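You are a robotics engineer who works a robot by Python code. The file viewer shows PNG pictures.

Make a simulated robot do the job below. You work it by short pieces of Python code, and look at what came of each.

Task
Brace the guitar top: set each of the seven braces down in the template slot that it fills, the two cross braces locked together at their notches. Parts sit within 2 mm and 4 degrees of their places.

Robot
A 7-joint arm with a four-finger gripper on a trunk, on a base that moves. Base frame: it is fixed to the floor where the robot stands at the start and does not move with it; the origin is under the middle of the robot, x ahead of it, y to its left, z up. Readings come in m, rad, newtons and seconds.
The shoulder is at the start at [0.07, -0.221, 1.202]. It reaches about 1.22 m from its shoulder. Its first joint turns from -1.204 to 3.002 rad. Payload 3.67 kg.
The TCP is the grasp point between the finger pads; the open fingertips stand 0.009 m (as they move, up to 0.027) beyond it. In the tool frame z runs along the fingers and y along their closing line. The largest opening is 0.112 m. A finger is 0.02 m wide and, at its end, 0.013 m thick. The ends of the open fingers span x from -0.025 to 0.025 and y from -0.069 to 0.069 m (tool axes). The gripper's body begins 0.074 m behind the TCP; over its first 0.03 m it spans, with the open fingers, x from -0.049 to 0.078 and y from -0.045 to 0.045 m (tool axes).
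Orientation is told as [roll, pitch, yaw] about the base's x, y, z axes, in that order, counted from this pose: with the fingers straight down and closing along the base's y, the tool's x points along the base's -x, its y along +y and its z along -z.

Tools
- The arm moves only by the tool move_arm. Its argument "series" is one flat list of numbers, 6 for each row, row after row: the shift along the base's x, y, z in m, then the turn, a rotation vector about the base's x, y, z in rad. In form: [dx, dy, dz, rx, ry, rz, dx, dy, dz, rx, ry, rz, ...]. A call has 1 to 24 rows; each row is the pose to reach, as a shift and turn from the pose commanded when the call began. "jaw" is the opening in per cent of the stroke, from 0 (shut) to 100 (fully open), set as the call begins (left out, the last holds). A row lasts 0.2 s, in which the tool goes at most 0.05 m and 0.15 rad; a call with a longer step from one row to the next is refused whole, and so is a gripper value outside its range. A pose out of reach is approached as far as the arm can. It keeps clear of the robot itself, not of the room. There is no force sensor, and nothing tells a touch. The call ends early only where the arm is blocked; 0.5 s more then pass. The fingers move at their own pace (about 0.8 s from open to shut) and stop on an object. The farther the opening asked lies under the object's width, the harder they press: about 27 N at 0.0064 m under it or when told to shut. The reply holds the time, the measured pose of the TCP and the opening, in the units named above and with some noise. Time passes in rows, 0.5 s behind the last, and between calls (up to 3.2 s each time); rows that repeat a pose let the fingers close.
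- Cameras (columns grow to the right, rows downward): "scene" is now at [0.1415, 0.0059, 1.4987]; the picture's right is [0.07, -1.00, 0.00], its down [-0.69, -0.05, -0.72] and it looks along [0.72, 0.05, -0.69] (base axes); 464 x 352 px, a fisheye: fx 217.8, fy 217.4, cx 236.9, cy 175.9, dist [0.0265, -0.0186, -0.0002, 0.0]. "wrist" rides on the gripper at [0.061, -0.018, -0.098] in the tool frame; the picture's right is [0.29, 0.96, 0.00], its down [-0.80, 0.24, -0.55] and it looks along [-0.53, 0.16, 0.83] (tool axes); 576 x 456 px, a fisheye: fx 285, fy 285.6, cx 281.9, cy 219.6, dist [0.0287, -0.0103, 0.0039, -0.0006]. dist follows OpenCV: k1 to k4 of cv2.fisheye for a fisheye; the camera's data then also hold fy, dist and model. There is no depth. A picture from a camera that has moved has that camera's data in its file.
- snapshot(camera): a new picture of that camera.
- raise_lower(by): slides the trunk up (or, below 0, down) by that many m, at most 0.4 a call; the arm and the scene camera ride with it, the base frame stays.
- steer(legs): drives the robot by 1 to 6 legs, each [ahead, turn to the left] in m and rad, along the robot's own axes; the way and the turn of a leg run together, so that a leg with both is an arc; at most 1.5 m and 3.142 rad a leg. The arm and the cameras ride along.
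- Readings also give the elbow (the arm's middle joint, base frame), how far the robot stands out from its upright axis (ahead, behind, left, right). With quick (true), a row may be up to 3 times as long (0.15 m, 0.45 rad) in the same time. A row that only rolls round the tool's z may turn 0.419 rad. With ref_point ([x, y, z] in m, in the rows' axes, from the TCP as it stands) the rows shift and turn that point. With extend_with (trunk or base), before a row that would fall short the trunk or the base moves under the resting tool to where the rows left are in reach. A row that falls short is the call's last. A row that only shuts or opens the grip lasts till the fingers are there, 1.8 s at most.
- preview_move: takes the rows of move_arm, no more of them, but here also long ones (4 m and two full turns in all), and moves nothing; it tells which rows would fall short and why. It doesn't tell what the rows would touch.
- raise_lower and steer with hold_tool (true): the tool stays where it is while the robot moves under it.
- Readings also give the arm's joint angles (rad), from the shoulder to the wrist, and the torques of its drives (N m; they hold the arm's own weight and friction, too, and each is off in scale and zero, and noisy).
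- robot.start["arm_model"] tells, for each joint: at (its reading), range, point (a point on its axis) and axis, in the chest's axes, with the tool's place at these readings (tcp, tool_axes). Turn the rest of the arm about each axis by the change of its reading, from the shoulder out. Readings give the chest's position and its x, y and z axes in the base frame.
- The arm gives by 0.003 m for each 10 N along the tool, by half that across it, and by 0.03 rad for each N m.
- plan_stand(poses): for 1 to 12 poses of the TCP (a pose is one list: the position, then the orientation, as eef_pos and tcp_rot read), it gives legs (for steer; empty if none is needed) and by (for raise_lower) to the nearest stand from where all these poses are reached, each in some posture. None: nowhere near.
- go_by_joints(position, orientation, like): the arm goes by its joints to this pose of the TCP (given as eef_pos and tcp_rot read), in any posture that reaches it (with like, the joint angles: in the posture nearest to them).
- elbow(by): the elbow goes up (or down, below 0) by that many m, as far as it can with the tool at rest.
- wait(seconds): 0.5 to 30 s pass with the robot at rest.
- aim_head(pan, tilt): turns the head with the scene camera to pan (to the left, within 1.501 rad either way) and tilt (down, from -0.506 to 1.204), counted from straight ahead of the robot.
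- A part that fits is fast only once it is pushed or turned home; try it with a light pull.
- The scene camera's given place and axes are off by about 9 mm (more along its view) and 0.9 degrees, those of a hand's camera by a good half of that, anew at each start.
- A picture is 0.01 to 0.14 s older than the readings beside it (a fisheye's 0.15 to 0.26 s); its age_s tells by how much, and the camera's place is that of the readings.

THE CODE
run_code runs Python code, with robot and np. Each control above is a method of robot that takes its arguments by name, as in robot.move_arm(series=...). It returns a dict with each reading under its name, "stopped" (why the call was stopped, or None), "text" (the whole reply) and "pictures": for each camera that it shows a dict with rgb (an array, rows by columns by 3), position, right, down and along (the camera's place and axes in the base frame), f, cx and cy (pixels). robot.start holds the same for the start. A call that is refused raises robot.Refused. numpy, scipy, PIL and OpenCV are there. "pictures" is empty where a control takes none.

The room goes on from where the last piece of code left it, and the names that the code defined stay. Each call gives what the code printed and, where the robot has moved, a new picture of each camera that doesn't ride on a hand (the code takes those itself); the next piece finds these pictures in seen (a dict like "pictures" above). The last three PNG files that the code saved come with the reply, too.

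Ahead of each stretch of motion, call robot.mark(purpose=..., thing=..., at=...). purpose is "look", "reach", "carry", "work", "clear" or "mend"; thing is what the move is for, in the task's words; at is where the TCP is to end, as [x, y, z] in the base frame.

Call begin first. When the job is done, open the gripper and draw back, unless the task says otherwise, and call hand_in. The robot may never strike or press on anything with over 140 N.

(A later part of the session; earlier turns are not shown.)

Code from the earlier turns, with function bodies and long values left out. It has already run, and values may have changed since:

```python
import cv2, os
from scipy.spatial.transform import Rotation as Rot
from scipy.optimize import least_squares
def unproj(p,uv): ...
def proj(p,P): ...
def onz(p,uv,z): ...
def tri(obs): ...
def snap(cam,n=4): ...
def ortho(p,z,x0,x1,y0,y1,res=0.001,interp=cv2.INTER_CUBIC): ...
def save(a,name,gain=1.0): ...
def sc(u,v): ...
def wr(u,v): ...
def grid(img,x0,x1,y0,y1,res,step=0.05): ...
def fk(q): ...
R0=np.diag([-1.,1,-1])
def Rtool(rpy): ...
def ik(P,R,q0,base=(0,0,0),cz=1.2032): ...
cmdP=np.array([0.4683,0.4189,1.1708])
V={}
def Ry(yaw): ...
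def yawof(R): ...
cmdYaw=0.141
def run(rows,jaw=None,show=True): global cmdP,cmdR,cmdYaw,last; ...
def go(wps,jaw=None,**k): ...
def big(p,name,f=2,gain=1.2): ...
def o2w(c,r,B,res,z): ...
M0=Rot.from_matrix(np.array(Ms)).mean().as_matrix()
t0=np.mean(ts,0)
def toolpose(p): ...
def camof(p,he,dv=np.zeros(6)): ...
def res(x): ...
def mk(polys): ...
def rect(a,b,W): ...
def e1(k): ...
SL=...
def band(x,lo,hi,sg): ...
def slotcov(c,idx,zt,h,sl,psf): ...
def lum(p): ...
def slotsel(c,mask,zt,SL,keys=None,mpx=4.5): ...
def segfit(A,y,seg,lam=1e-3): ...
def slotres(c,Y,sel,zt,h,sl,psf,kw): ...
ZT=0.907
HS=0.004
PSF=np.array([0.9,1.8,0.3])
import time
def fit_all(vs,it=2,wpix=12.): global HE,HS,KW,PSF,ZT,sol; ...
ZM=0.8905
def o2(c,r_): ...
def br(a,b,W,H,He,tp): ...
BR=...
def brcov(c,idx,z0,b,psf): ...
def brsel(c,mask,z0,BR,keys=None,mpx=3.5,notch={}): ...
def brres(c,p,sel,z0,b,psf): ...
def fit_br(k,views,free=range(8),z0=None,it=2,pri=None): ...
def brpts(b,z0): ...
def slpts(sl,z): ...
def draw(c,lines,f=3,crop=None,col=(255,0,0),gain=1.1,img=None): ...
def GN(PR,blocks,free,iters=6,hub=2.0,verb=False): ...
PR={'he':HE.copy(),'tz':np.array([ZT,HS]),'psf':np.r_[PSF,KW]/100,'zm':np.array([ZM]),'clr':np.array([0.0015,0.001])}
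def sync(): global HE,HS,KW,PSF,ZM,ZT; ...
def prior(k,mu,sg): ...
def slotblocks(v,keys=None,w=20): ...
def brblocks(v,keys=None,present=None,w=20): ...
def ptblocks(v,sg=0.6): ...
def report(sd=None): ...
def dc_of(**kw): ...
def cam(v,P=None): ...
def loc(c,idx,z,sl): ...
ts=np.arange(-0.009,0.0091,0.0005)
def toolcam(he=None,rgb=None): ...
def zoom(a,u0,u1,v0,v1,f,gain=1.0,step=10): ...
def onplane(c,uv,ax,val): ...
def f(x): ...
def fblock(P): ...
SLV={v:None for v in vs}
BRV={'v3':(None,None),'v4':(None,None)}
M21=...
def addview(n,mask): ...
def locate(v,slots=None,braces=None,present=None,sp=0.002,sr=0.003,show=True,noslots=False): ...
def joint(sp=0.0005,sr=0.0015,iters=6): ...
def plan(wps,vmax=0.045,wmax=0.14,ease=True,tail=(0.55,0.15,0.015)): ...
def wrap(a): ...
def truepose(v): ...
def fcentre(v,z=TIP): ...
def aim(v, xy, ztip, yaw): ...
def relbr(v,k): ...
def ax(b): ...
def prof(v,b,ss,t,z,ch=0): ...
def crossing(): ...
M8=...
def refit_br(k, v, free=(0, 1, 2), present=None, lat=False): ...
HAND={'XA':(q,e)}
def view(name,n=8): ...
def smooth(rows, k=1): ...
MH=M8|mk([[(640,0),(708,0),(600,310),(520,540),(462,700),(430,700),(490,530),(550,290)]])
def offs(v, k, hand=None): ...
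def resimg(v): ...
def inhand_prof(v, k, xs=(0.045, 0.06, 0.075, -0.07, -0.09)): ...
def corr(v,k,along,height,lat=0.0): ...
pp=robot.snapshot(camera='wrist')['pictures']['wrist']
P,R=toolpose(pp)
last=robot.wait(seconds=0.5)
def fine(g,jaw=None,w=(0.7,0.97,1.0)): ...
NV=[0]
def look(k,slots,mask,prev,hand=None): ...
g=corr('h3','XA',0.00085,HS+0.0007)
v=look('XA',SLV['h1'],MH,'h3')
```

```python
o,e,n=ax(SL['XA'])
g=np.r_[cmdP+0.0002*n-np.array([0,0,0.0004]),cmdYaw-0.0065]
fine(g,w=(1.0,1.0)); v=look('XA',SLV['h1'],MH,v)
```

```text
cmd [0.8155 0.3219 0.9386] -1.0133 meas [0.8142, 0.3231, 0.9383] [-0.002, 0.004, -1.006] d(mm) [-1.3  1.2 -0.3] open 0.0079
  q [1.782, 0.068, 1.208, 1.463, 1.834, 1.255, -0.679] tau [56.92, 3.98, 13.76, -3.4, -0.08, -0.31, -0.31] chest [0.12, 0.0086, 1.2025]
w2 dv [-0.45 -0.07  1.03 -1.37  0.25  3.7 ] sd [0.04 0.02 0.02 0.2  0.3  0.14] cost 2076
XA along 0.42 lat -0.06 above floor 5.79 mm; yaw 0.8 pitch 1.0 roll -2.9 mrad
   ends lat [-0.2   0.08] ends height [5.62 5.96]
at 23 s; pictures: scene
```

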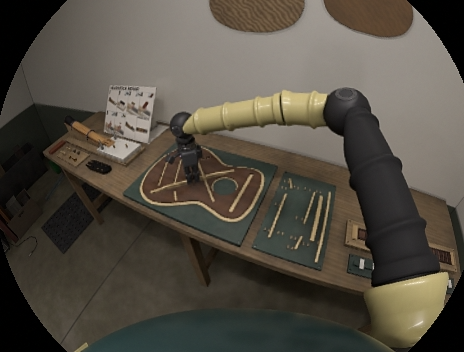

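```python
g=np.r_[cmdP+0.0002*e-np.array([0,0,0.0063]),cmdYaw]
fine(g,w=(0.25,0.6,0.92,1.0)); v=look('XA',SLV['h1'],MH,v); print(inhand_prof(v,'XA')); big(V[v],'a.png')
```

```text
cmd [0.8156 0.3218 0.9323] -1.0133 meas [0.8163, 0.3222, 0.9348] [-0.001, 0.004, -1.008] d(mm) [0.7 0.4 2.5] open 0.0079
  q [1.778, 0.068, 1.204, 1.463, 1.829, 1.25, -0.677] tau [51.83, 2.97, 11.47, -3.28, -0.16, -0.58, -0.39] chest [0.1196, 0.0084, 1.2027]
w3 dv [-2.42  0.33  0.78 -0.07 -0.35  4.49] sd [0.04 0.02 0.02 0.21 0.3  0.14] cost 1879
XA along 0.88 lat -0.14 above floor 2.04 mm; yaw -0.4 pitch 0.2 roll -0.7 mrad
   ends lat [-0.07 -0.21] ends height [2.   2.08]
[[45.0, -4.24, 3.81], [60.0, -4.23, 3.8], [75.0, -4.22, 3.82], [-70.0, -4.6, 3.73], [-90.0, -4.68, 3.8]]
at 24 s; pictures: scene, a.png
```

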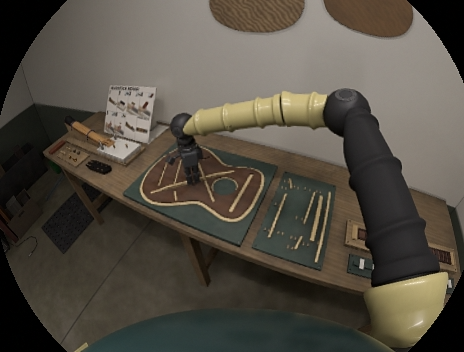

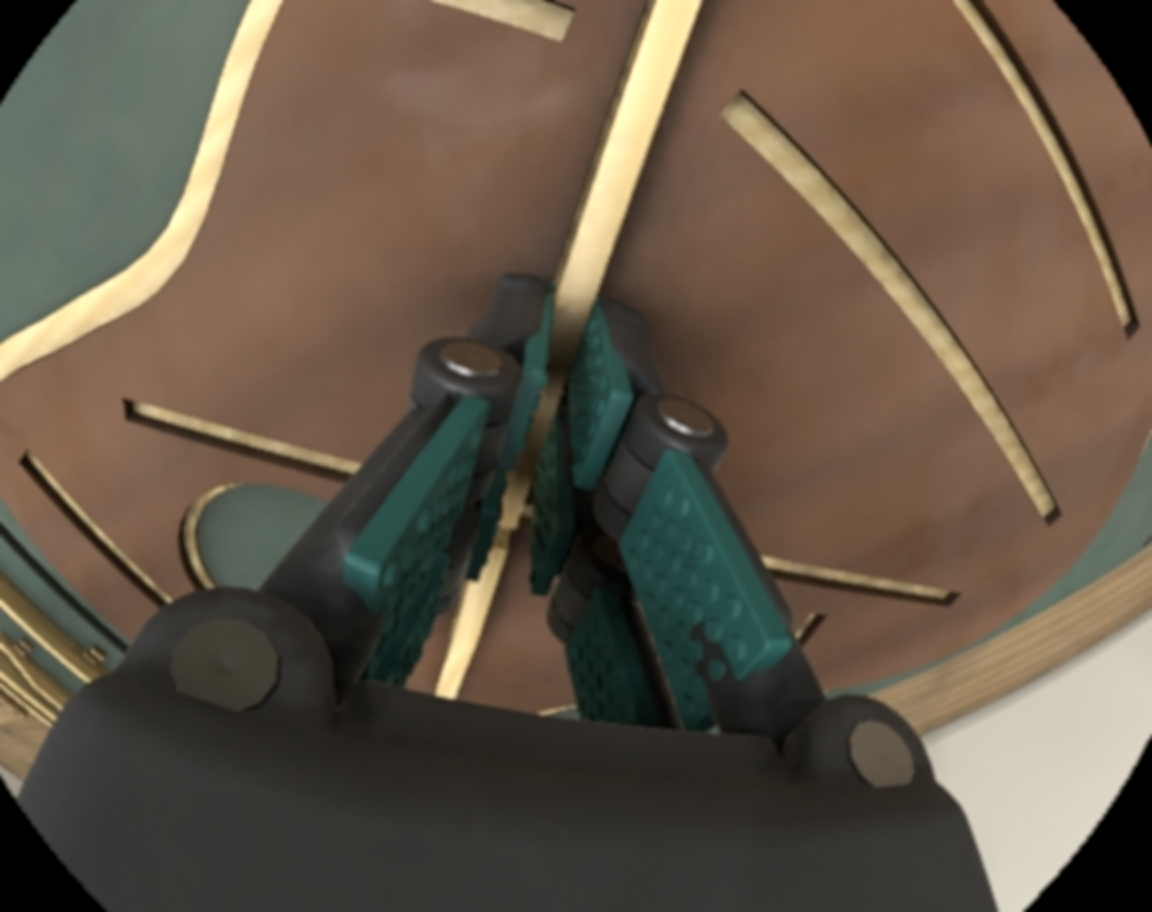

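```python
robot.mark(purpose='work',thing='cross brace with the notch up',at=[float(cmdP[0]),float(cmdP[1]),float(cmdP[2])])
g=np.r_[cmdP-np.array([0,0,0.003]),cmdYaw]
fine(g,w=(0.7,1.0)); v=look('XA',SLV['h1'],MH,v); print(inhand_prof(v,'XA'))
def along_prof(v,xs,z,ys=(0.0,0.001,0.002)):
    c=toolcam(); P=np.stack(np.broadcast_arrays(np.array(xs)[:,None],np.array(ys)[None,:],z),-1); uv=proj(c,P).astype(np.float32)
    return np.round(cv2.remap(V[v]['rgb'][...,0].copy(),uv[...,0],uv[...,1],cv2.INTER_CUBIC).mean(1))
xs=np.arange(-0.055,-0.038,0.001)
for u in ('g3','h1','w2','w3',v): print(u,along_prof(u,xs,0.0186))
```

```text
cmd [0.8156 0.3218 0.9293] -1.0133 meas [0.8163, 0.3222, 0.9348] [0.001, 0.003, -1.011] d(mm) [0.7 0.4 5.5] open 0.0079
  q [1.778, 0.068, 1.204, 1.463, 1.827, 1.25, -0.677] tau [46.9, 1.31, 8.84, -2.05, -0.15, -0.5, -0.21] chest [0.1208, 0.0079, 1.2024]
w4 dv [-2.47  0.3   0.73  0.71  0.26  7.57] sd [0.04 0.02 0.02 0.2  0.3  0.14] cost 1945
XA along 0.88 lat -0.14 above floor 1.99 mm; yaw -0.3 pitch 0.2 roll 1.2 mrad
   ends lat [-0.08 -0.2 ] ends height [1.95 2.03]
[[45.0, -4.24, 3.81], [60.0, -4.24, 3.79], [75.0, -4.23, 3.82], [-70.0, -4.53, 3.73], [-90.0, -4.67, 3.79]]
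g3 [207. 205. 203. 198. 173. 118.  66.  51.  55.  57.  56.  55.  66. 119.
 175. 191. 186.]
h1 [148. 145. 141. 138. 128. 107.  84.  77.  78.  78.  76.  72.  80. 104.
 125. 131. 127.]
w2 [150. 146. 141. 137. 127. 110.  91.  83.  86.  88.  87.  83.  86. 105.
 127. 135. 131.]
w3 [143. 139. 135. 130. 121. 103.  84.  77.  79.  80.  79.  79.  83. 100.
 121. 129. 125.]
w4 [146. 142. 137. 132. 123. 106.  86.  80.  82.  82.  82.  81.  84. 102.
 123. 131. 127.]
at 24 s; pictures: scene
```

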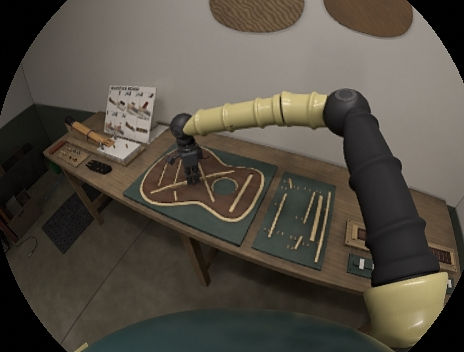

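```python
robot.mark(purpose='clear',thing='cross brace with the notch up',at=[0.795,0.235,0.98])
run([np.r_[cmdP+[0,0,0.0052],cmdYaw]])
a=np.r_[cmdP,cmdYaw]
rows=[a,a+[0,0,0.008,0],a+[0,0,0.026,0],a+[-0.004,-0.02,0.042,0.01],a+[-0.012,-0.055,0.046,0.04],a+[-0.018,-0.08,0.046,0.06],a+[-0.02,-0.087,0.046,0.065],a+[-0.02,-0.088,0.046,0.065]]
run(rows,jaw=21)
view('c1'); addview('c1',M21); big(V['c1'],'a.png')
```

```text
cmd [0.8156 0.3218 0.9345] -1.0133 meas [0.8162, 0.3221, 0.9349] [-0.001, 0.002, -1.011] d(mm) [0.6 0.3 0.4] open 0.0086
  q [1.78, 0.068, 1.204, 1.463, 1.831, 1.251, -0.674] tau [57.6, 3.49, 13.09, -3.03, -0.19, -0.19, -0.37] chest [0.1206, 0.0084, 1.2018]
cmd [0.7956 0.2338 0.9805] -0.9483 meas [0.7959, 0.2345, 0.982] [0.001, -0.003, -0.95] d(mm) [0.3 0.7 1.5] open 0.0232
  q [1.862, 0.243, 1.213, 1.684, 1.829, 1.265, -0.7] tau [54.89, 1.13, 14.78, -2.78, 0.15, -0.23, -0.53] chest [0.1208, 0.0084, 1.202]
at 27 s; pictures: scene, a.png
```

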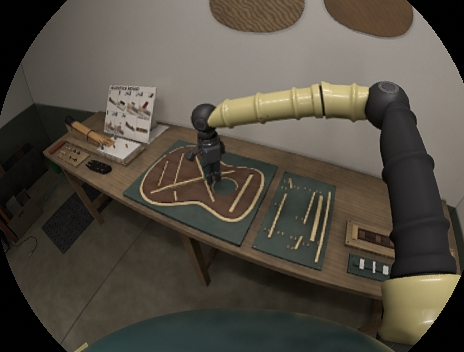

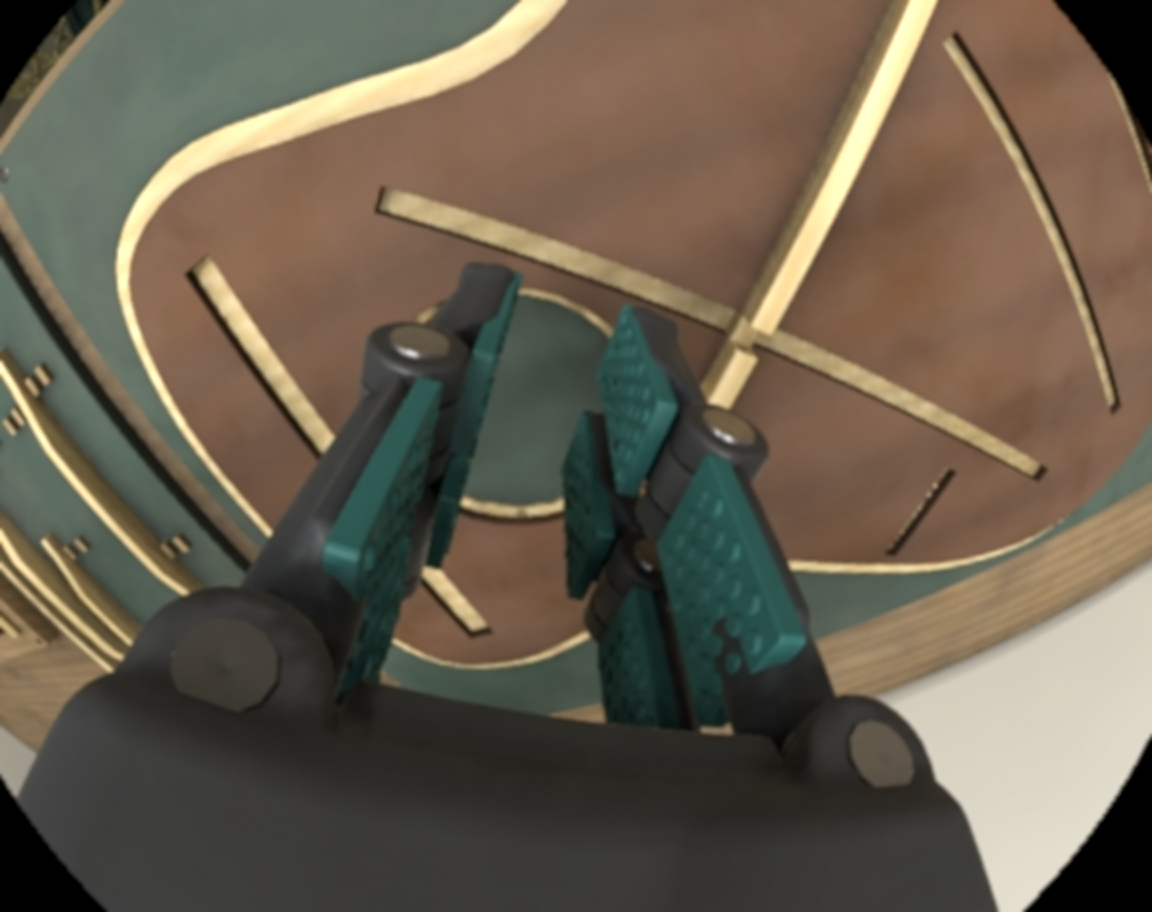

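```python
def brmask(v,b,z0,pad=7):
    m=np.zeros((456,576),np.uint8); c=cam(v); o,e,n=ax(b); ss=np.linspace(-b[3]/2,b[3]/2,30)
    for s0_,s1 in zip(ss[:-1],ss[1:]):
        P=np.array([o+e*s+n*t+[0,0,z] for s in (s0_,s1) for t in (-b[4]/2,b[4]/2) for z in (z0,z0+b[5])])
        uv=proj(c,P)
        if np.all(np.abs(uv)<1500): cv2.fillConvexPoly(m,cv2.convexHull(np.round(uv).astype(np.int32)),1)
    return cv2.dilate(m,np.ones((pad,pad),np.uint8))>0
PLACED={'XA':np.r_[SL['XA'][:3],BR['XA'][3:]]}
def pmask(v,base): 
    m=base.copy()
    for k,b in PLACED.items(): m|=brmask(v,b,ZT-0.003)
    return m
V['c1']['mask']=pmask('c1',M21); SLV['c1']=['XB','T1','TR','F2']; locate('c1',SLV['c1'],sr=0.01)
def fit_placed(k,views,free=(0,1),base=M21,show=True):
    # visible part above the template: lateral offset, yaw, height above the template top
    b0=PLACED[k].copy(); o,e,n=ax(b0); H,He=b0[5:7]
    def mkb(x):
        b=b0.copy(); b[:2]+=x[0]*n[:2]+x[3]*e[:2]; b[2]+=x[2]; b[5]=H-x[1]; b[6]=He-x[1]; return b
    x=np.array([0,0.003,0,0.])
    for rep in range(2):
        sel={}
        for v in views:
            m=(base[v] if isinstance(base,dict) else base).copy()
            for j in PLACED:
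                if j!=k: m|=brmask(v,PLACED[j],ZT-0.003)
            sel[v]=brsel(cam(v),m,ZT,{k:mkb(x)},notch={'XA':0.046,'XB':-0.0326} if k in('XA','XB') else {}).get(k)
        f=lambda x:np.concatenate([brres(cam(v),V[v],sel[v],ZT,mkb(x),PSF)/15 for v in views if sel[v] is not None]+[(x-[0,0.003,0,0])/np.array([0.003,0.005,0.01,0.003])])
        x=least_squares(f,x,x_scale=0.001,loss='soft_l1').x
    if show: print(k,'lat %.2f mm, top above template %.2f mm (brace %.1f), yaw %.1f mrad, along %.2f'%(x[0]*1e3,(H-x[1])*1e3,H*1e3,x[2]*1e3,x[3]*1e3))
    return mkb(x)
b=fit_placed('XA',['c1'])
im=draw(cam('c1'),[l for k in SL for l in slpts(SL[k],ZT)],8,col=(0,255,255)); im=draw(cam('c1'),brpts(b,ZT),8,(320,470,40,220),img=im)
save(np.hstack([im[:,:750],zoom(V['c1']['rgb'],335,420,130,220,8,1.2).repeat(2,0).repeat(2,1)[:1440,200:1000]]),'a.png')
```

```text
c1 dv [-1.52  0.2  -0.62 -1.87  1.34  4.34] sd [0.06 0.06 0.03 0.32 0.35 0.16] cost 1605
XA lat 1.40 mm, top above template 8.25 mm (brace 15.0), yaw -2.0 mrad, along 0.00
at 27 s; pictures: a.png
```

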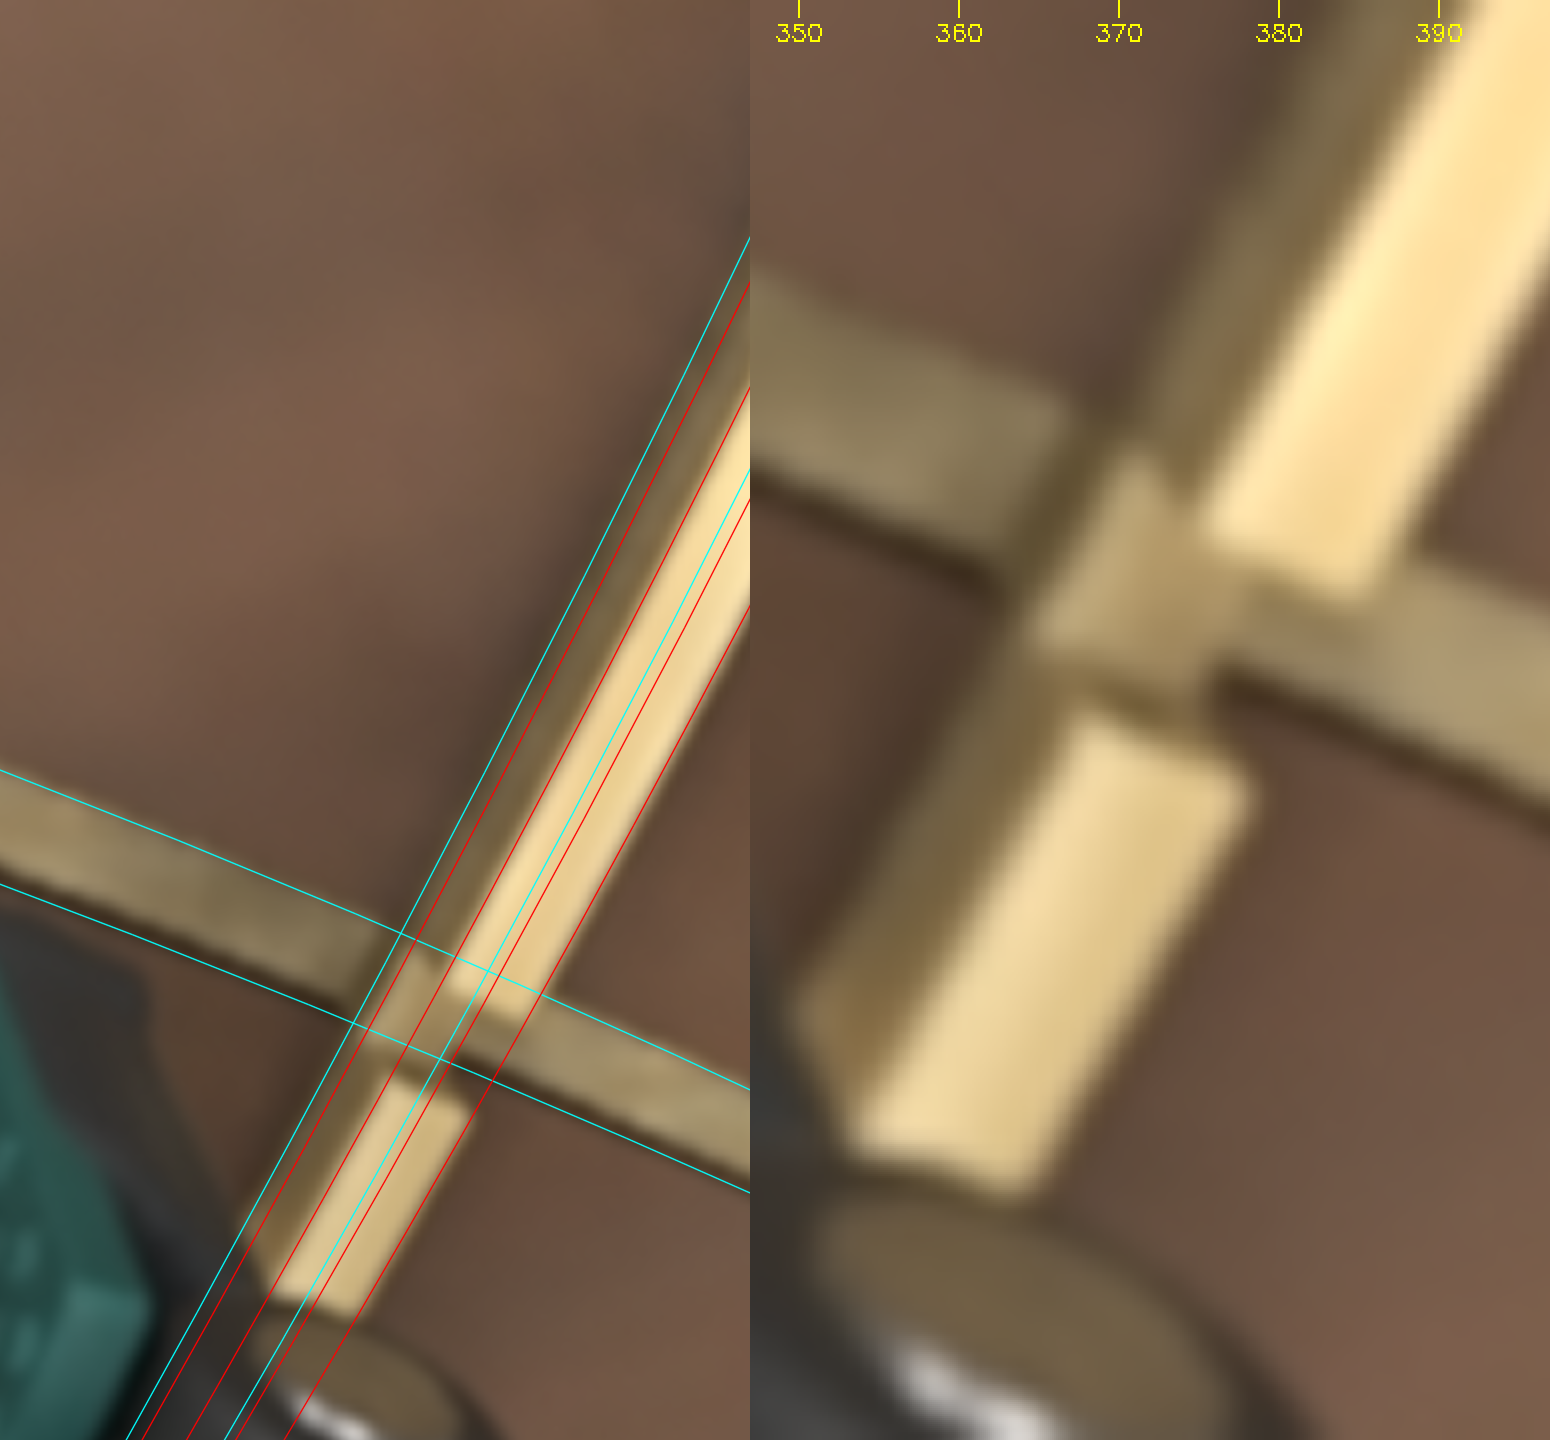

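```python
def xprof(v,b,s0,s1,ts,z):
    o,e,n=ax(b); P=o+np.linspace(s0,s1,25)[:,None,None]*e+ts[None,:,None]*n+np.array([0,0,z])
    uv=proj(cam(v),P).astype(np.float32); im=cv2.remap(V[v]['rgb'],uv[...,0],uv[...,1],cv2.INTER_CUBIC).mean(0)
    c=cam(v)['position']; k=((o-c)@n)/(c[2]-z); return im,k
import matplotlib
matplotlib.use('Agg'); import matplotlib.pyplot as plt
fig,A=plt.subplots(3,3,figsize=(16,11)); A=A.ravel(); ts=np.arange(-0.016,0.016,0.0001)
cases=[('g2',BR['T2'],0.0,0.03,ZM),('g2',BR['TR'],0.0,0.04,ZM),('g2',BR['XB'],0.045,0.06,ZM),('g2',BR['T1'],0.03,0.04,ZM),('c1',SL['XA'],-0.02,0.03,ZT),('c1',SL['F2'],-0.015,0.015,ZT),('c1',SL['TR'],-0.09,-0.05,ZT),('h2',SL['T2'],0.0,0.06,ZT),('h2',SL['XB'],-0.15,-0.11,ZT)]
for a_,(v,b,s0,s1,z) in zip(A,cases):
    im,k=xprof(v,b,s0,s1,ts,z)
    for ch,col in enumerate('rgb'): a_.plot(ts*1000,im[:,ch],col)
    a_.plot(ts*1000,(im[:,0]-im[:,1])/im.sum(1)*600+100,'k'); a_.axvline(-b[4]*500);a_.axvline(b[4]*500); a_.set_title('%s k=%.3f'%(v,k)); a_.grid(); a_.set_xticks(np.arange(-16,17,2))
plt.tight_layout(); plt.savefig('a.png',dpi=95)
```

```text
Traceback (most recent call last):
  File "code37", line 5, in <module>
    import matplotlib
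ModuleNotFoundError: No module named 'matplotlib'
at 27 s; pictures: none, as the robot has not moved
```

```python
def plots(cases,name,rng=0.016):
    ts=np.arange(-rng,rng,0.0001); tiles=[]
    for v,b,s0,s1,z in cases:
        im,k=xprof(v,b,s0,s1,ts,z); T=np.full((340,520,3),255,np.uint8); X=lambda t:(t+rng)/(2*rng)*520
        for t in np.arange(-rng,rng,0.002): cv2.line(T,(int(X(t)),0),(int(X(t)),320),(220,220,220),1); cv2.putText(T,'%d'%round(t*1000),(int(X(t))-8,334),0,0.35,(0,0,0),1)
        for t in (-b[4]/2,b[4]/2): cv2.line(T,(int(X(t)),0),(int(X(t)),320),(255,0,255),1)
        for y,col in [(im[:,0],(255,0,0)),(im[:,1],(0,160,0)),(im[:,2],(0,0,255)),((im[:,0]-im[:,1])/im.sum(1)*600+130,(0,0,0))]:
            cv2.polylines(T,[np.stack([X(ts),320-y*1.2],1).round().astype(np.int32)],False,col,1,cv2.LINE_AA)
        cv2.putText(T,'%s k=%.3f'%(v,k),(5,15),0,0.5,(0,0,0),1); tiles.append(T)
    while len(tiles)%3: tiles.append(tiles[0]*0)
    save(np.vstack([np.hstack(tiles[i:i+3]) for i in range(0,len(tiles),3)]),name)
cases=[('g2',BR['T2'],0.0,0.03,ZM),('g2',BR['TR'],0.0,0.04,ZM),('g2',BR['XB'],0.045,0.06,ZM),('g2',BR['T1'],0.03,0.04,ZM),('c1',SL['XA'],-0.02,0.03,ZT),('c1',SL['F2'],-0.015,0.015,ZT),('c1',SL['TR'],-0.09,-0.05,ZT),('h2',SL['T2'],0.0,0.06,ZT),('h2',SL['XB'],-0.15,-0.11,ZT)]
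locate('g2',['TR'],list(BR)); locate('h2',SLV['h1'],sr=0.01)
plots(cases,'a.png')
```

```text
g2 dv [ 0.9   0.01  1.64  0.63 -0.67  0.89] sd [0.03 0.01 0.02 0.23 0.3  0.17] cost 7103
h2 dv [-1.94  0.04  0.64  3.03  2.93  6.38] sd [0.04 0.02 0.02 0.21 0.31 0.14] cost 1848
at 27 s; pictures: a.png
```

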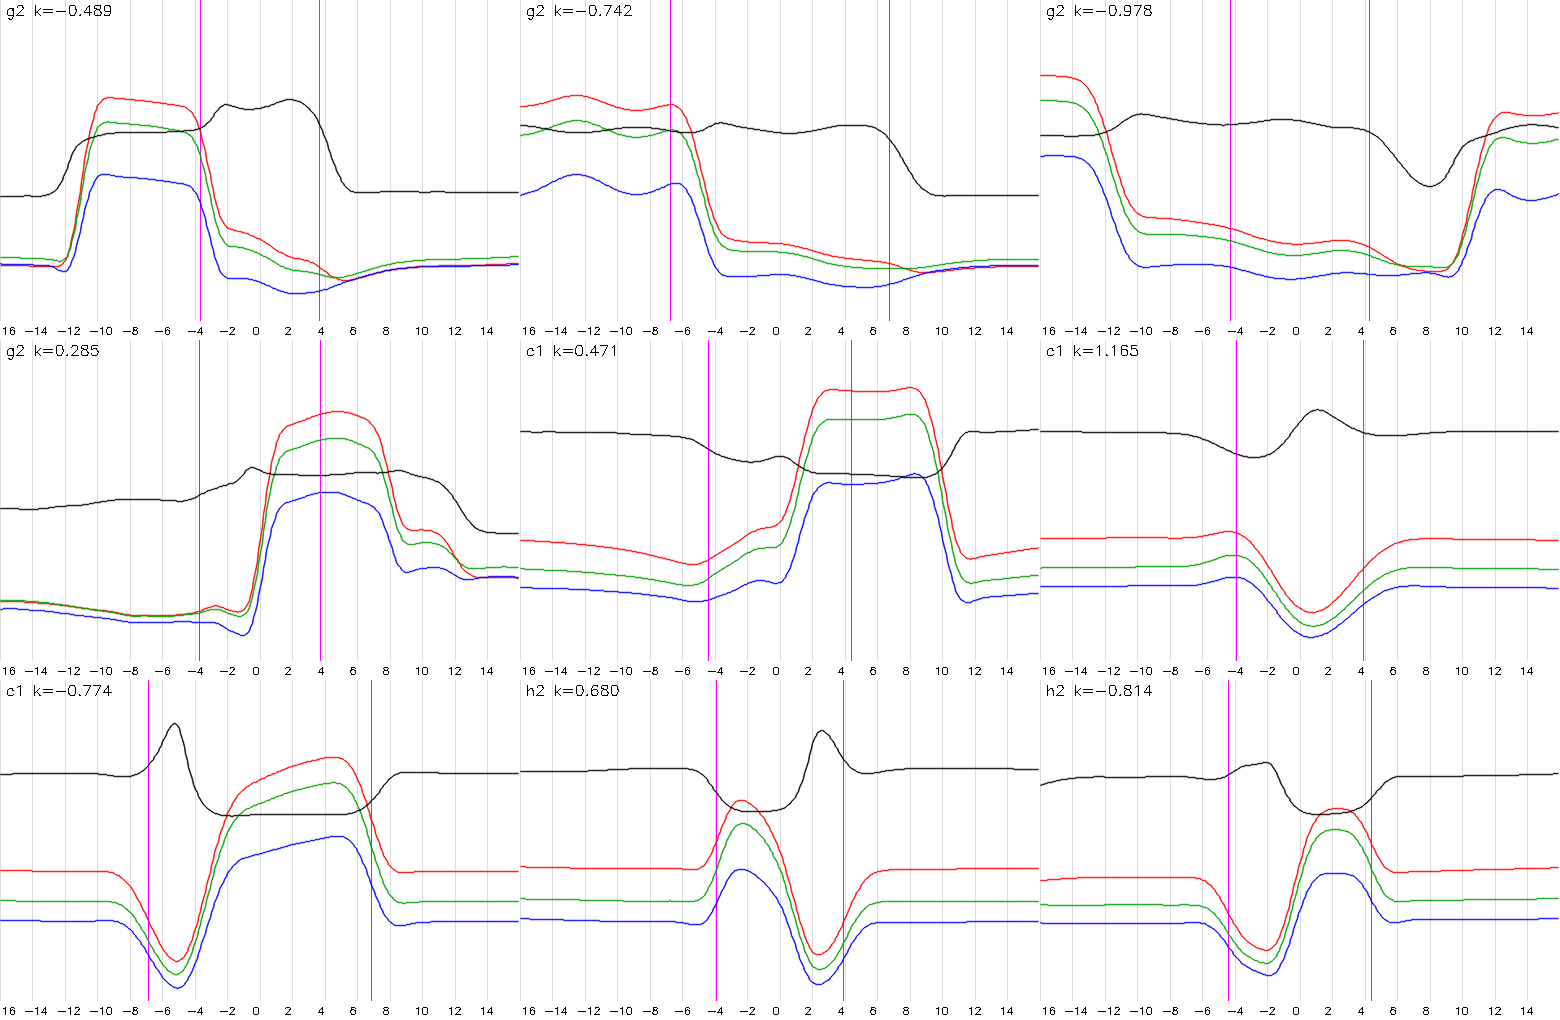

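```python
DZ=0.002
b=BR['XB']; o,e,n=ax(b); G=o-0.004*e
robot.mark(purpose='reach',thing='cross brace with the notch down',at=[float(G[0]),float(G[1]),float(ZM+0.032)])
rows=smooth(plan([(G[0]+0.008,G[1]+0.035,0.972,b[2]-0.05),(G[0],G[1],ZM+0.052,b[2])],vmax=[0.047,0.025]))
r=run(rows,jaw=14)
view('gB1'); M14=M8|M21; addview('gB1',M14); PRES=['T1','T2','TR','XB','Fn','Ff']
locate('gB1',braces=PRES,present=PRES,noslots=True,sr=0.006); relbr('gB1','XB')
save(draw(cam('gB1'),[l for k in PRES for l in brpts(BR[k],ZM)],2),'a.png')
```

```text
cmd [ 0.7105 -0.1783  0.9426] -0.2223 meas [0.711, -0.1791, 0.9438] [0.002, -0.001, -0.223] d(mm) [ 0.5 -0.8  1.2] open 0.0155
  q [1.972, 1.096, 1.021, 2.265, 1.59, 1.311, -1.662] tau [35.89, -11.29, 12.78, 1.89, 0.04, -0.28, -0.39] chest [0.1207, 0.0081, 1.2029]
gB1 dv [-0.36  1.91 -0.61 -2.82 -0.48  2.77] sd [0.04 0.01 0.06 0.32 0.29 0.22] cost 5672
XB bottom centre in tool (mm) [-3.96 -1.13 52.61] dir y,z (mrad) [ 2.1 -2.1]
at 31 s; pictures: scene, a.png
```

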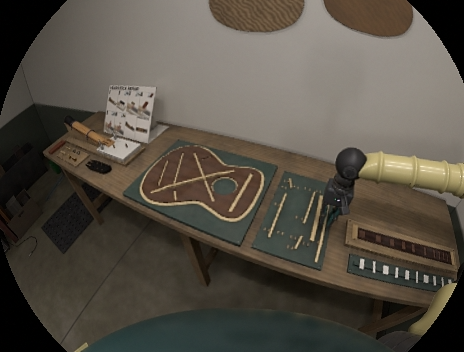

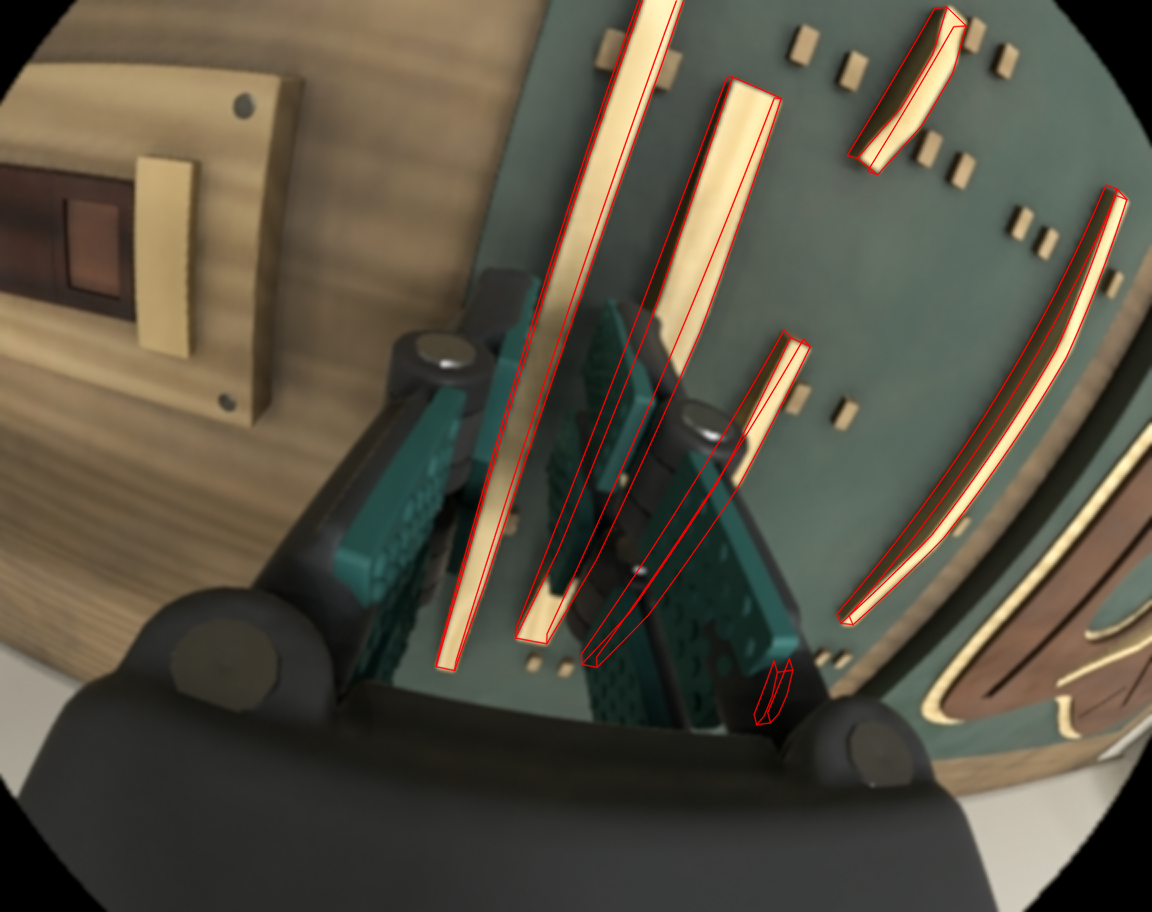

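```python
BRV['gB1']=(PRES,PRES); BRV['g2']=(None,None)
sd=joint(sp=0.001,sr=0.003); sd=joint(sp=0.001,sr=0.003); report(sd); print(crossing())
ss=np.arange(0.025,0.0411,0.001); print(np.round(ss*1000))
for v in ('g1c','g2'): print(v,np.round(prof(v,BR['XB'],ss,np.full(3,0.004),ZM+np.array([.002,.003,.004]))))
b=BR['XB']; o,e,n=ax(b); G=o-0.004*e; relbr('gB1','XB')
g=aim('gB1',G[:2],ZM+0.0055,b[2]); print(g-np.r_[cmdP,cmdYaw])
```

```text
cost 26104.92017358582
cost 25863.839606642705
HE [ 2.11  5.03  3.42  1.45  4.29 -4.35] ZT,HS [0.90733 0.00487] ZM 0.89246 psf [ 1.04  3.77 -0.14  0.23] clr [1.5 1. ]
sd he [0.15 0.3  0.18 0.91 0.87 1.23]
 slot XA [0.8143 0.3231] -57.62 [340.45   8.68]
 slot XB [0.8664 0.3015] 32.47 [312.49   8.81]
 slot T1 [0.891  0.4176] 11.93 [203.54   7.77]
 slot T2 [0.8464 0.4734] 11.18 [161.38   7.77]
 slot F1 [0.7349 0.3682] 27.51 [49.89  7.68]
 slot F2 [0.9698 0.315 ] -53.01 [52.84  7.63]
 slot TR [0.8049 0.1292] -12.6 [206.81  13.61]
 brace T1 [ 0.7299 -0.0114] -12.72 [204.07   7.34  12.98   5.64  60.82]
 brace XA [ 0.7539 -0.067 ] -14.51 [339.71   8.12  14.98   5.25  77.22]
 brace T2 [ 0.7803 -0.1236] -16.19 [161.22   7.15  13.05   5.56  48.48]
 brace Fn [ 0.6259 -0.0841] -21.54 [52.45  7.24 11.75  5.56 16.38]
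 brace TR [ 0.7396 -0.1494] -12.3 [208.75  13.17  14.86   5.33  61.97]
 brace XB [ 0.7151 -0.1745] -12.8 [313.11   8.32  14.75   4.66  73.32]
 brace Ff [ 0.8882 -0.0495] 7.74 [52.3   7.82  9.82  6.98 17.3 ]
  v1 [ 0.43 -0.43  1.72  4.19  1.62  4.18]
  v2 [-1.06 -0.46  0.98  1.61 -3.54  8.09]
  v3 [-1.34  2.93  1.39  0.95 -5.42  7.7 ]
  v4 [-0.15  3.44 -0.88  7.36  1.78  1.85]
  g1 [ 1.51  1.47  1.33  0.34  0.04 -1.12]
  g1b [ 1.51  1.47  1.33  0.34  0.02 -1.1 ]
  g1c [1.1  4.82 0.23 2.13 1.63 1.76]
  g2 [1.32 3.66 2.46 1.82 0.21 0.44]
  g3 [-0.18  1.56 -0.05  2.06  0.4  -1.43]
  h1 [ 1.    0.82  1.69 -0.12 -2.02 -1.68]
  h2 [-1.94  0.04  0.64  3.03  2.93  6.38]
  h3 [-1.86  0.13  0.12  1.34  1.4   5.44]
  w1 [-1.95  0.26  0.39 -0.15  0.03  6.06]
  w2 [-0.45 -0.07  1.03 -1.37  0.25  3.7 ]
  w3 [-2.42  0.33  0.78 -0.07 -0.35  4.49]
  w4 [-2.47  0.3   0.73  0.71  0.26  7.57]
  c1 [-0.77  0.87  0.71 -1.02 -0.79  4.16]
  gB1 [ 0.81  6.03 -0.91  4.1  -2.89  4.37]
[ 0.04621817 -0.0324698 ]
[25. 26. 27. 28. 29. 30. 31. 32. 33. 34. 35. 36. 37. 38. 39. 40. 41.]
g1c [72. 74. 72. 57. 39. 32. 26. 24. 25. 26. 26. 30. 54. 71. 71. 69. 68.]
g2 [70. 72. 71. 56. 33. 27. 24. 22. 23. 24. 25. 27. 52. 70. 70. 70. 69.]
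XB bottom centre in tool (mm) [-3.36 -1.05 50.44] dir y,z (mrad) [ 4.8 -2.9]
[-0.00079424 -0.00096165 -0.01793708 -0.00476447]
at 31 s; pictures: none, as the robot has not moved
```

```python
def GN(PR,blocks,free,iters=6,hub=2.0,verb=False):
    off={};n=0
    for k in free: off[k]=n;n+=len(PR[k])
    lam=1e-9; hh=2e-7
    def cost(PR):
        c=0
        for f,ks,rob in blocks:
            e=np.abs(f(PR)); c+=np.where((e<hub)|(not rob),e*e,2*hub*e-hub*hub).sum()
        return c
    c0=cost(PR)
    for it in range(iters):
        H=np.zeros((n,n));g=np.zeros(n)
        for f,ks,rob in blocks:
            ks=[k for k in ks if k in off]
            if not ks: continue
            e=f(PR);J=[];ii=[]
            for k in ks:
                for j in range(len(PR[k])):
                    old=PR[k];t=old.copy();t[j]+=hh;PR[k]=t;a=f(PR);t=old.copy();t[j]-=hh;PR[k]=t;J.append((a-f(PR))/(2*hh));PR[k]=old;ii.append(off[k]+j)
            J=np.array(J);w=np.minimum(1,hub/np.maximum(np.abs(e),1e-9)) if rob else np.ones(len(e))
            H[np.ix_(ii,ii)]+=(J*w)@J.T;g[ii]+=(J*w)@e
        for tr in range(8):
            dx=-np.linalg.solve(H+lam*np.diag(np.diag(H))+np.eye(n)*1e-2,g)
            P2=dict(PR)
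            for k in free: P2[k]=PR[k]+dx[off[k]:off[k]+len(PR[k])]
            c1=cost(P2)
            if c1<c0: PR.update(P2);lam=max(lam/30,1e-9);break
            lam*=30
        if verb: print(it,round(c0,1),round(c1,1))
        if c0-c1<0.02: c0=min(c0,c1);break
        c0=c1
    C=np.linalg.inv(H+np.eye(n)*1e-2);sd={k:np.sqrt(np.diag(C))[off[k]:off[k]+len(PR[k])] for k in free}
    return c0,sd
for v in ('g2',):
    p=V[v]; R=Rtool(p['r']['tcp_rot']); Pold=cam(v)['P']; p['position']=np.array(p['r']['eef_pos'])+R@t0; p['right'],p['down'],p['along']=(R@M0).T; PR[v][:3]+=Pold-cam(v)['P']
t=time.time(); sd=joint(sp=0.001,sr=0.003,iters=4); report(sd); print(time.time()-t)
```

```text
cost 25691.470804119883
HE [ 2.07  4.33  3.42 -0.3   4.58 -6.67] ZT,HS [0.90499 0.00492] ZM 0.88999 psf [ 1.04  3.82 -0.14  0.23] clr [1.5 1. ]
sd he [0.15 0.31 0.18 0.91 0.87 1.23]
 slot XA [0.8139 0.3229] -57.54 [343.59   8.76]
 slot XB [0.8667 0.3012] 32.53 [315.44   8.88]
 slot T1 [0.8914 0.4184] 12.02 [205.61   7.84]
 slot T2 [0.8462 0.4746] 11.28 [163.     7.85]
 slot F1 [0.7338 0.3682] 27.6 [50.36  7.75]
 slot F2 [0.971  0.3149] -52.94 [53.34  7.72]
 slot TR [0.8048 0.1273] -12.55 [208.58  13.72]
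 brace T1 [ 0.7292 -0.0146] -12.68 [205.96   7.4   13.09   5.69  61.36]
 brace XA [ 0.7535 -0.0708] -14.47 [342.85   8.2   15.12   5.31  77.95]
 brace T2 [ 0.7802 -0.1279] -16.15 [162.75   7.22  13.16   5.61  48.94]
 brace Fn [ 0.6242 -0.0881] -21.52 [52.95  7.31 11.86  5.61 16.54]
 brace TR [ 0.739 -0.154] -12.28 [210.74  13.3   15.     5.39  62.59]
 brace XB [ 0.7143 -0.1794] -12.78 [316.04   8.39  14.9    4.72  74.03]
 brace Ff [ 0.889  -0.0529] 7.84 [52.76  7.85 10.68  7.05 17.19]
  v1 [-1.19  0.13  2.02  3.67  1.36  3.53]
  v2 [-1.14 -0.4   0.85  1.64 -2.77  7.16]
  v3 [-1.02  1.    1.14  1.23 -4.18  6.33]
  v4 [ 0.28 -0.51 -1.    8.43  1.49  0.23]
  g1 [ 1.51  1.47  1.33  0.34  0.04 -1.12]
  g1b [ 1.51  1.47  1.33  0.34  0.02 -1.1 ]
  g1c [ 1.09  0.72 -0.7   3.46  1.31  0.1 ]
  g2 [ 0.92 -0.03 -1.08  1.91 -0.07  0.4 ]
  g3 [-0.18  1.56 -0.05  2.06  0.4  -1.43]
  h1 [ 0.6   1.15  0.66 -0.83 -1.08 -2.51]
  h2 [-1.94  0.04  0.64  3.03  2.93  6.38]
  h3 [-1.86  0.13  0.12  1.34  1.4   5.44]
  w1 [-1.95  0.26  0.39 -0.15  0.03  6.06]
  w2 [-0.45 -0.07  1.03 -1.37  0.25  3.7 ]
  w3 [-2.42  0.33  0.78 -0.07 -0.35  4.49]
  w4 [-2.47  0.3   0.73  0.71  0.26  7.57]
  c1 [-1.26  0.37 -0.15 -1.74 -0.02  3.06]
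  gB1 [-0.52  1.59 -1.98  2.43 -2.9   2.53]
81.5104079246521
at 31 s; pictures: none, as the robot has not moved
```

```python
b=BR['XB']; o,e,n=ax(b); G=o-0.004*e; relbr('gB1','XB')
g=aim('gB1',G[:2],ZM+0.0055,b[2]); print(g-np.r_[cmdP,cmdYaw])
r=go([g],vmax=0.014)
view('gB2'); addview('gB2',M14); PR['gB2']=PR['gB1'].copy(); locate('gB2',braces=PRES,present=PRES,noslots=True,sr=0.006); q,e_=relbr('gB2','XB')
save(draw(cam('gB2'),[l for k in PRES for l in brpts(BR[k],ZM)],2),'a.png')
if abs(q[1]+0.0004)<0.0012 and 0.031<q[2]<0.034:
    run([np.r_[cmdP,cmdYaw]],jaw=0)
    view('gB3'); addview('gB3',M8); PR['gB3']=PR['gB2'].copy(); locate('gB3',braces=['T1','T2','TR','Fn'],present=PRES,noslots=True,sr=0.006)
    refit_br('XB','gB3',present=PRES,lat=True); HAND['XB']=relbr('gB3','XB'); print(inhand_prof('gB3','XB'))
    save(draw(cam('gB3'),[l for k in PRES for l in brpts(BR[k],ZM)],2),'b.png')
```

```text
XB bottom centre in tool (mm) [-4.   -1.22 51.84] dir y,z (mrad) [ 2.5 -3.3]
[-0.00015073 -0.0010316  -0.01933043 -0.00248869]
cmd [ 0.7103 -0.1794  0.9233] -0.2248 meas [0.7103, -0.18, 0.9244] [0.002, -0.001, -0.223] d(mm) [-0.  -0.6  1.1] open 0.0155
  q [1.948, 1.089, 1.002, 2.262, 1.557, 1.283, -1.653] tau [35.5, -9.27, 13.07, 1.79, -0.01, -0.34, -0.62] chest [0.1207, 0.008, 1.2029]
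gB2 dv [-0.45  2.97 -1.11  1.81 -2.1   3.34] sd [0.03 0.01 0.05 0.28 0.24 0.19] cost 5642
XB bottom centre in tool (mm) [-4.8  -1.44 33.3 ] dir y,z (mrad) [ 3.3 -2.6]
cmd [ 0.7103 -0.1794  0.9233] -0.2248 meas [0.7102, -0.1799, 0.9242] [0.002, -0.001, -0.223] d(mm) [-0.1 -0.5  0.9] open 0.0079
  q [1.948, 1.089, 1.002, 2.262, 1.557, 1.283, -1.653] tau [35.5, -10.57, 12.25, 2.25, 0.07, -0.62, -0.5] chest [0.1206, 0.0079, 1.2029]
gB3 dv [ 0.02  2.51 -1.77  1.33 -1.04  3.78] sd [0.03 0.02 0.07 0.36 0.32 0.28] cost 3897
XB [ 0.7145 -0.1784] -12.7 [316.04   8.39  14.9    4.72  74.03] cost 2225
XB bottom centre in tool (mm) [-4.39 -0.17 32.45] dir y,z (mrad) [ 2.4 -1.7]
[[45.0, -4.03, 4.03], [60.0, -4.01, 4.07], [75.0, -4.0, 4.02], [-70.0, -4.18, 3.99], [-90.0, -4.35, 3.97]]
at 32 s; pictures: scene, a.png, b.png
```

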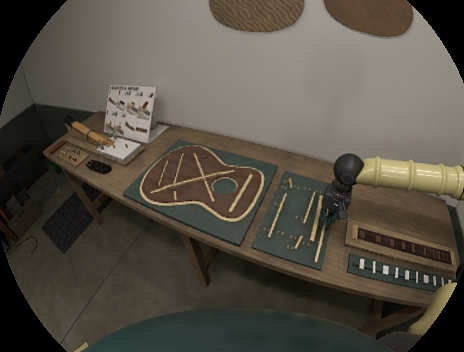

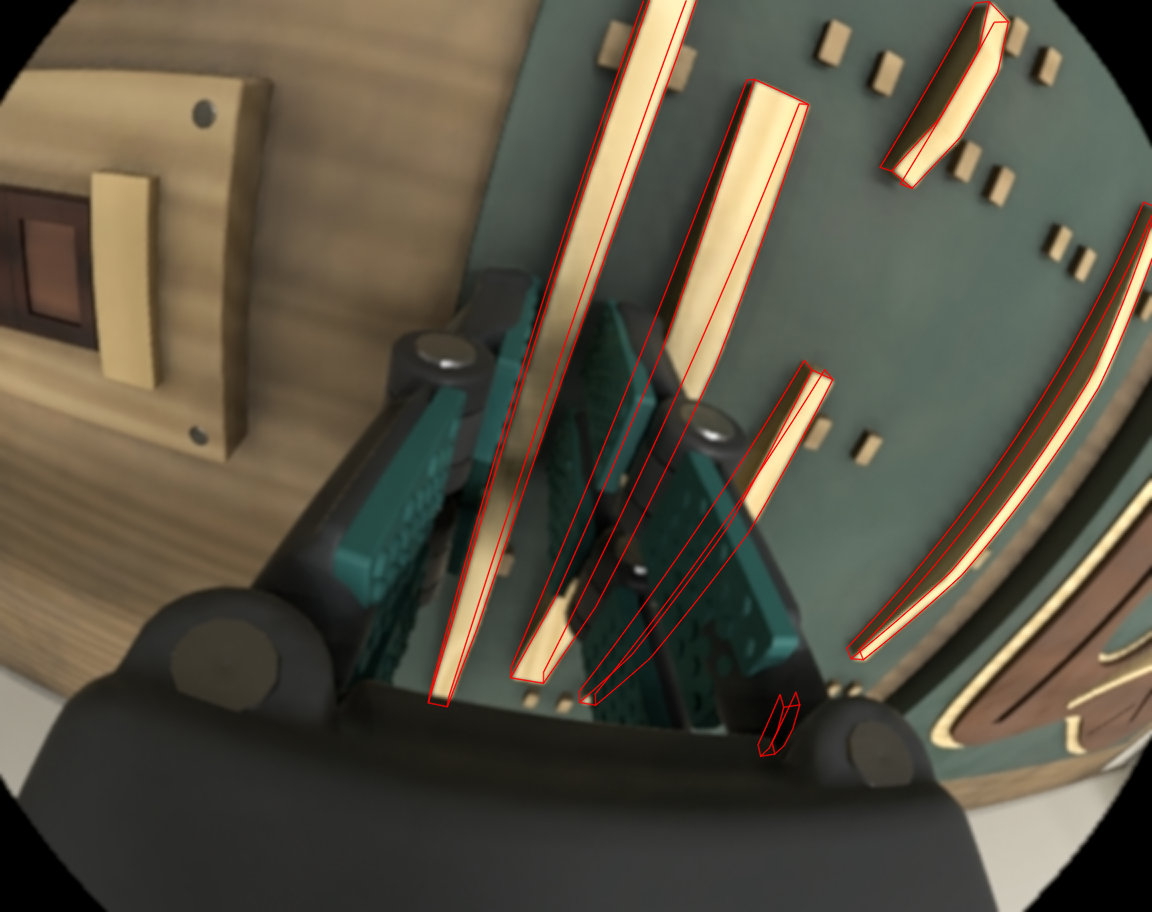

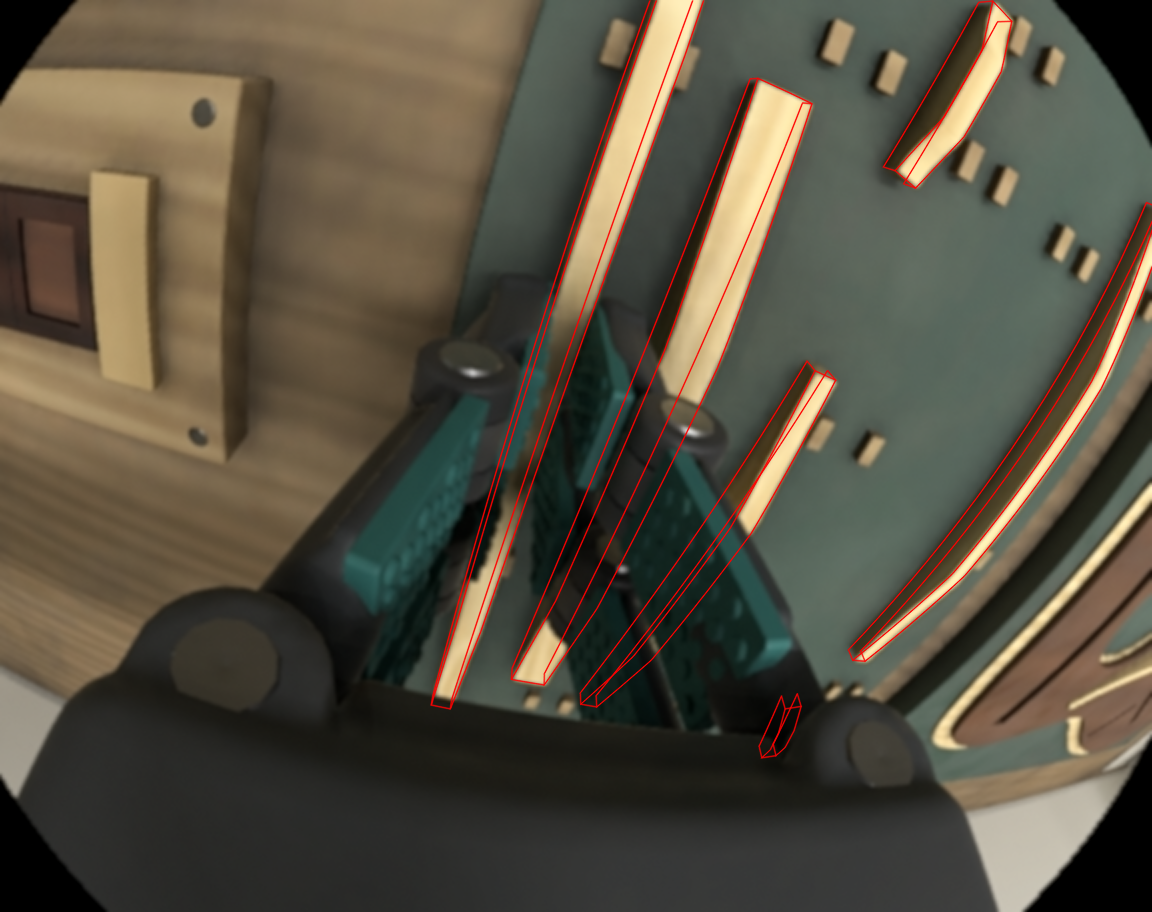

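```python
HAND['XB']=(np.array([-0.0046,-0.00005,0.0346]),np.array([1,0.001,-0.002]))
PLACED['XA']=np.r_[SL['XA'][:3],BR['XA'][3:]]; PLACED['XA'][5:7]+=DZ
o,e,n=ax(SL['XB']); yawB=SL['XB'][2]-np.pi; cr=crossing()[1]
def tcp_for(k,yaw,along,height):
    o,e,n=ax(SL[k]); C=o+along*e+np.array([0,0,ZT-HS+height]); return C-Ry(yaw)@HAND[k][0]
ALB=cr+0.0324; print(cr,ALB)
T=tcp_for('XB',yawB,ALB,0.0195)+[0.0012,-0.0009,0]; yw=yawB-0.005
robot.mark(purpose='carry',thing='cross brace with the notch down',at=[float(T[0]),float(T[1]),float(T[2]-0.0195)])
rows=smooth(plan([(cmdP[0],cmdP[1],0.955,cmdYaw),(cmdP[0]+0.012,cmdP[1]+0.045,0.976,cmdYaw-0.1),(T[0]-0.004,T[1]-0.012,0.975,yw+0.06),(*T,yw)],vmax=[0.025,0.04,0.046,0.016],wmax=0.147))
print(len(rows)); r=run(rows)
view('hB'); addview('hB',MH); V['hB']['mask']=pmask('hB',MH); PR['hB'][:3]=[-0.001,0.001,0]; big(V['hB'],'a.png')
```

```text
-0.03288086134418577 -0.00048086134418576926
22
cmd [0.8714 0.3025 0.9542] -2.5789 meas [0.8718, 0.3037, 0.9536] [0.004, -0.002, -2.573] d(mm) [ 0.4  1.2 -0.6] open 0.0079
  q [1.845, 0.059, 1.117, 1.36, 1.95, 1.223, 0.745] tau [59.74, 4.41, 12.39, -5.59, -0.04, -0.3, -0.51] chest [0.1201, 0.0072, 1.2023]
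at 37 s; pictures: scene, a.png
```

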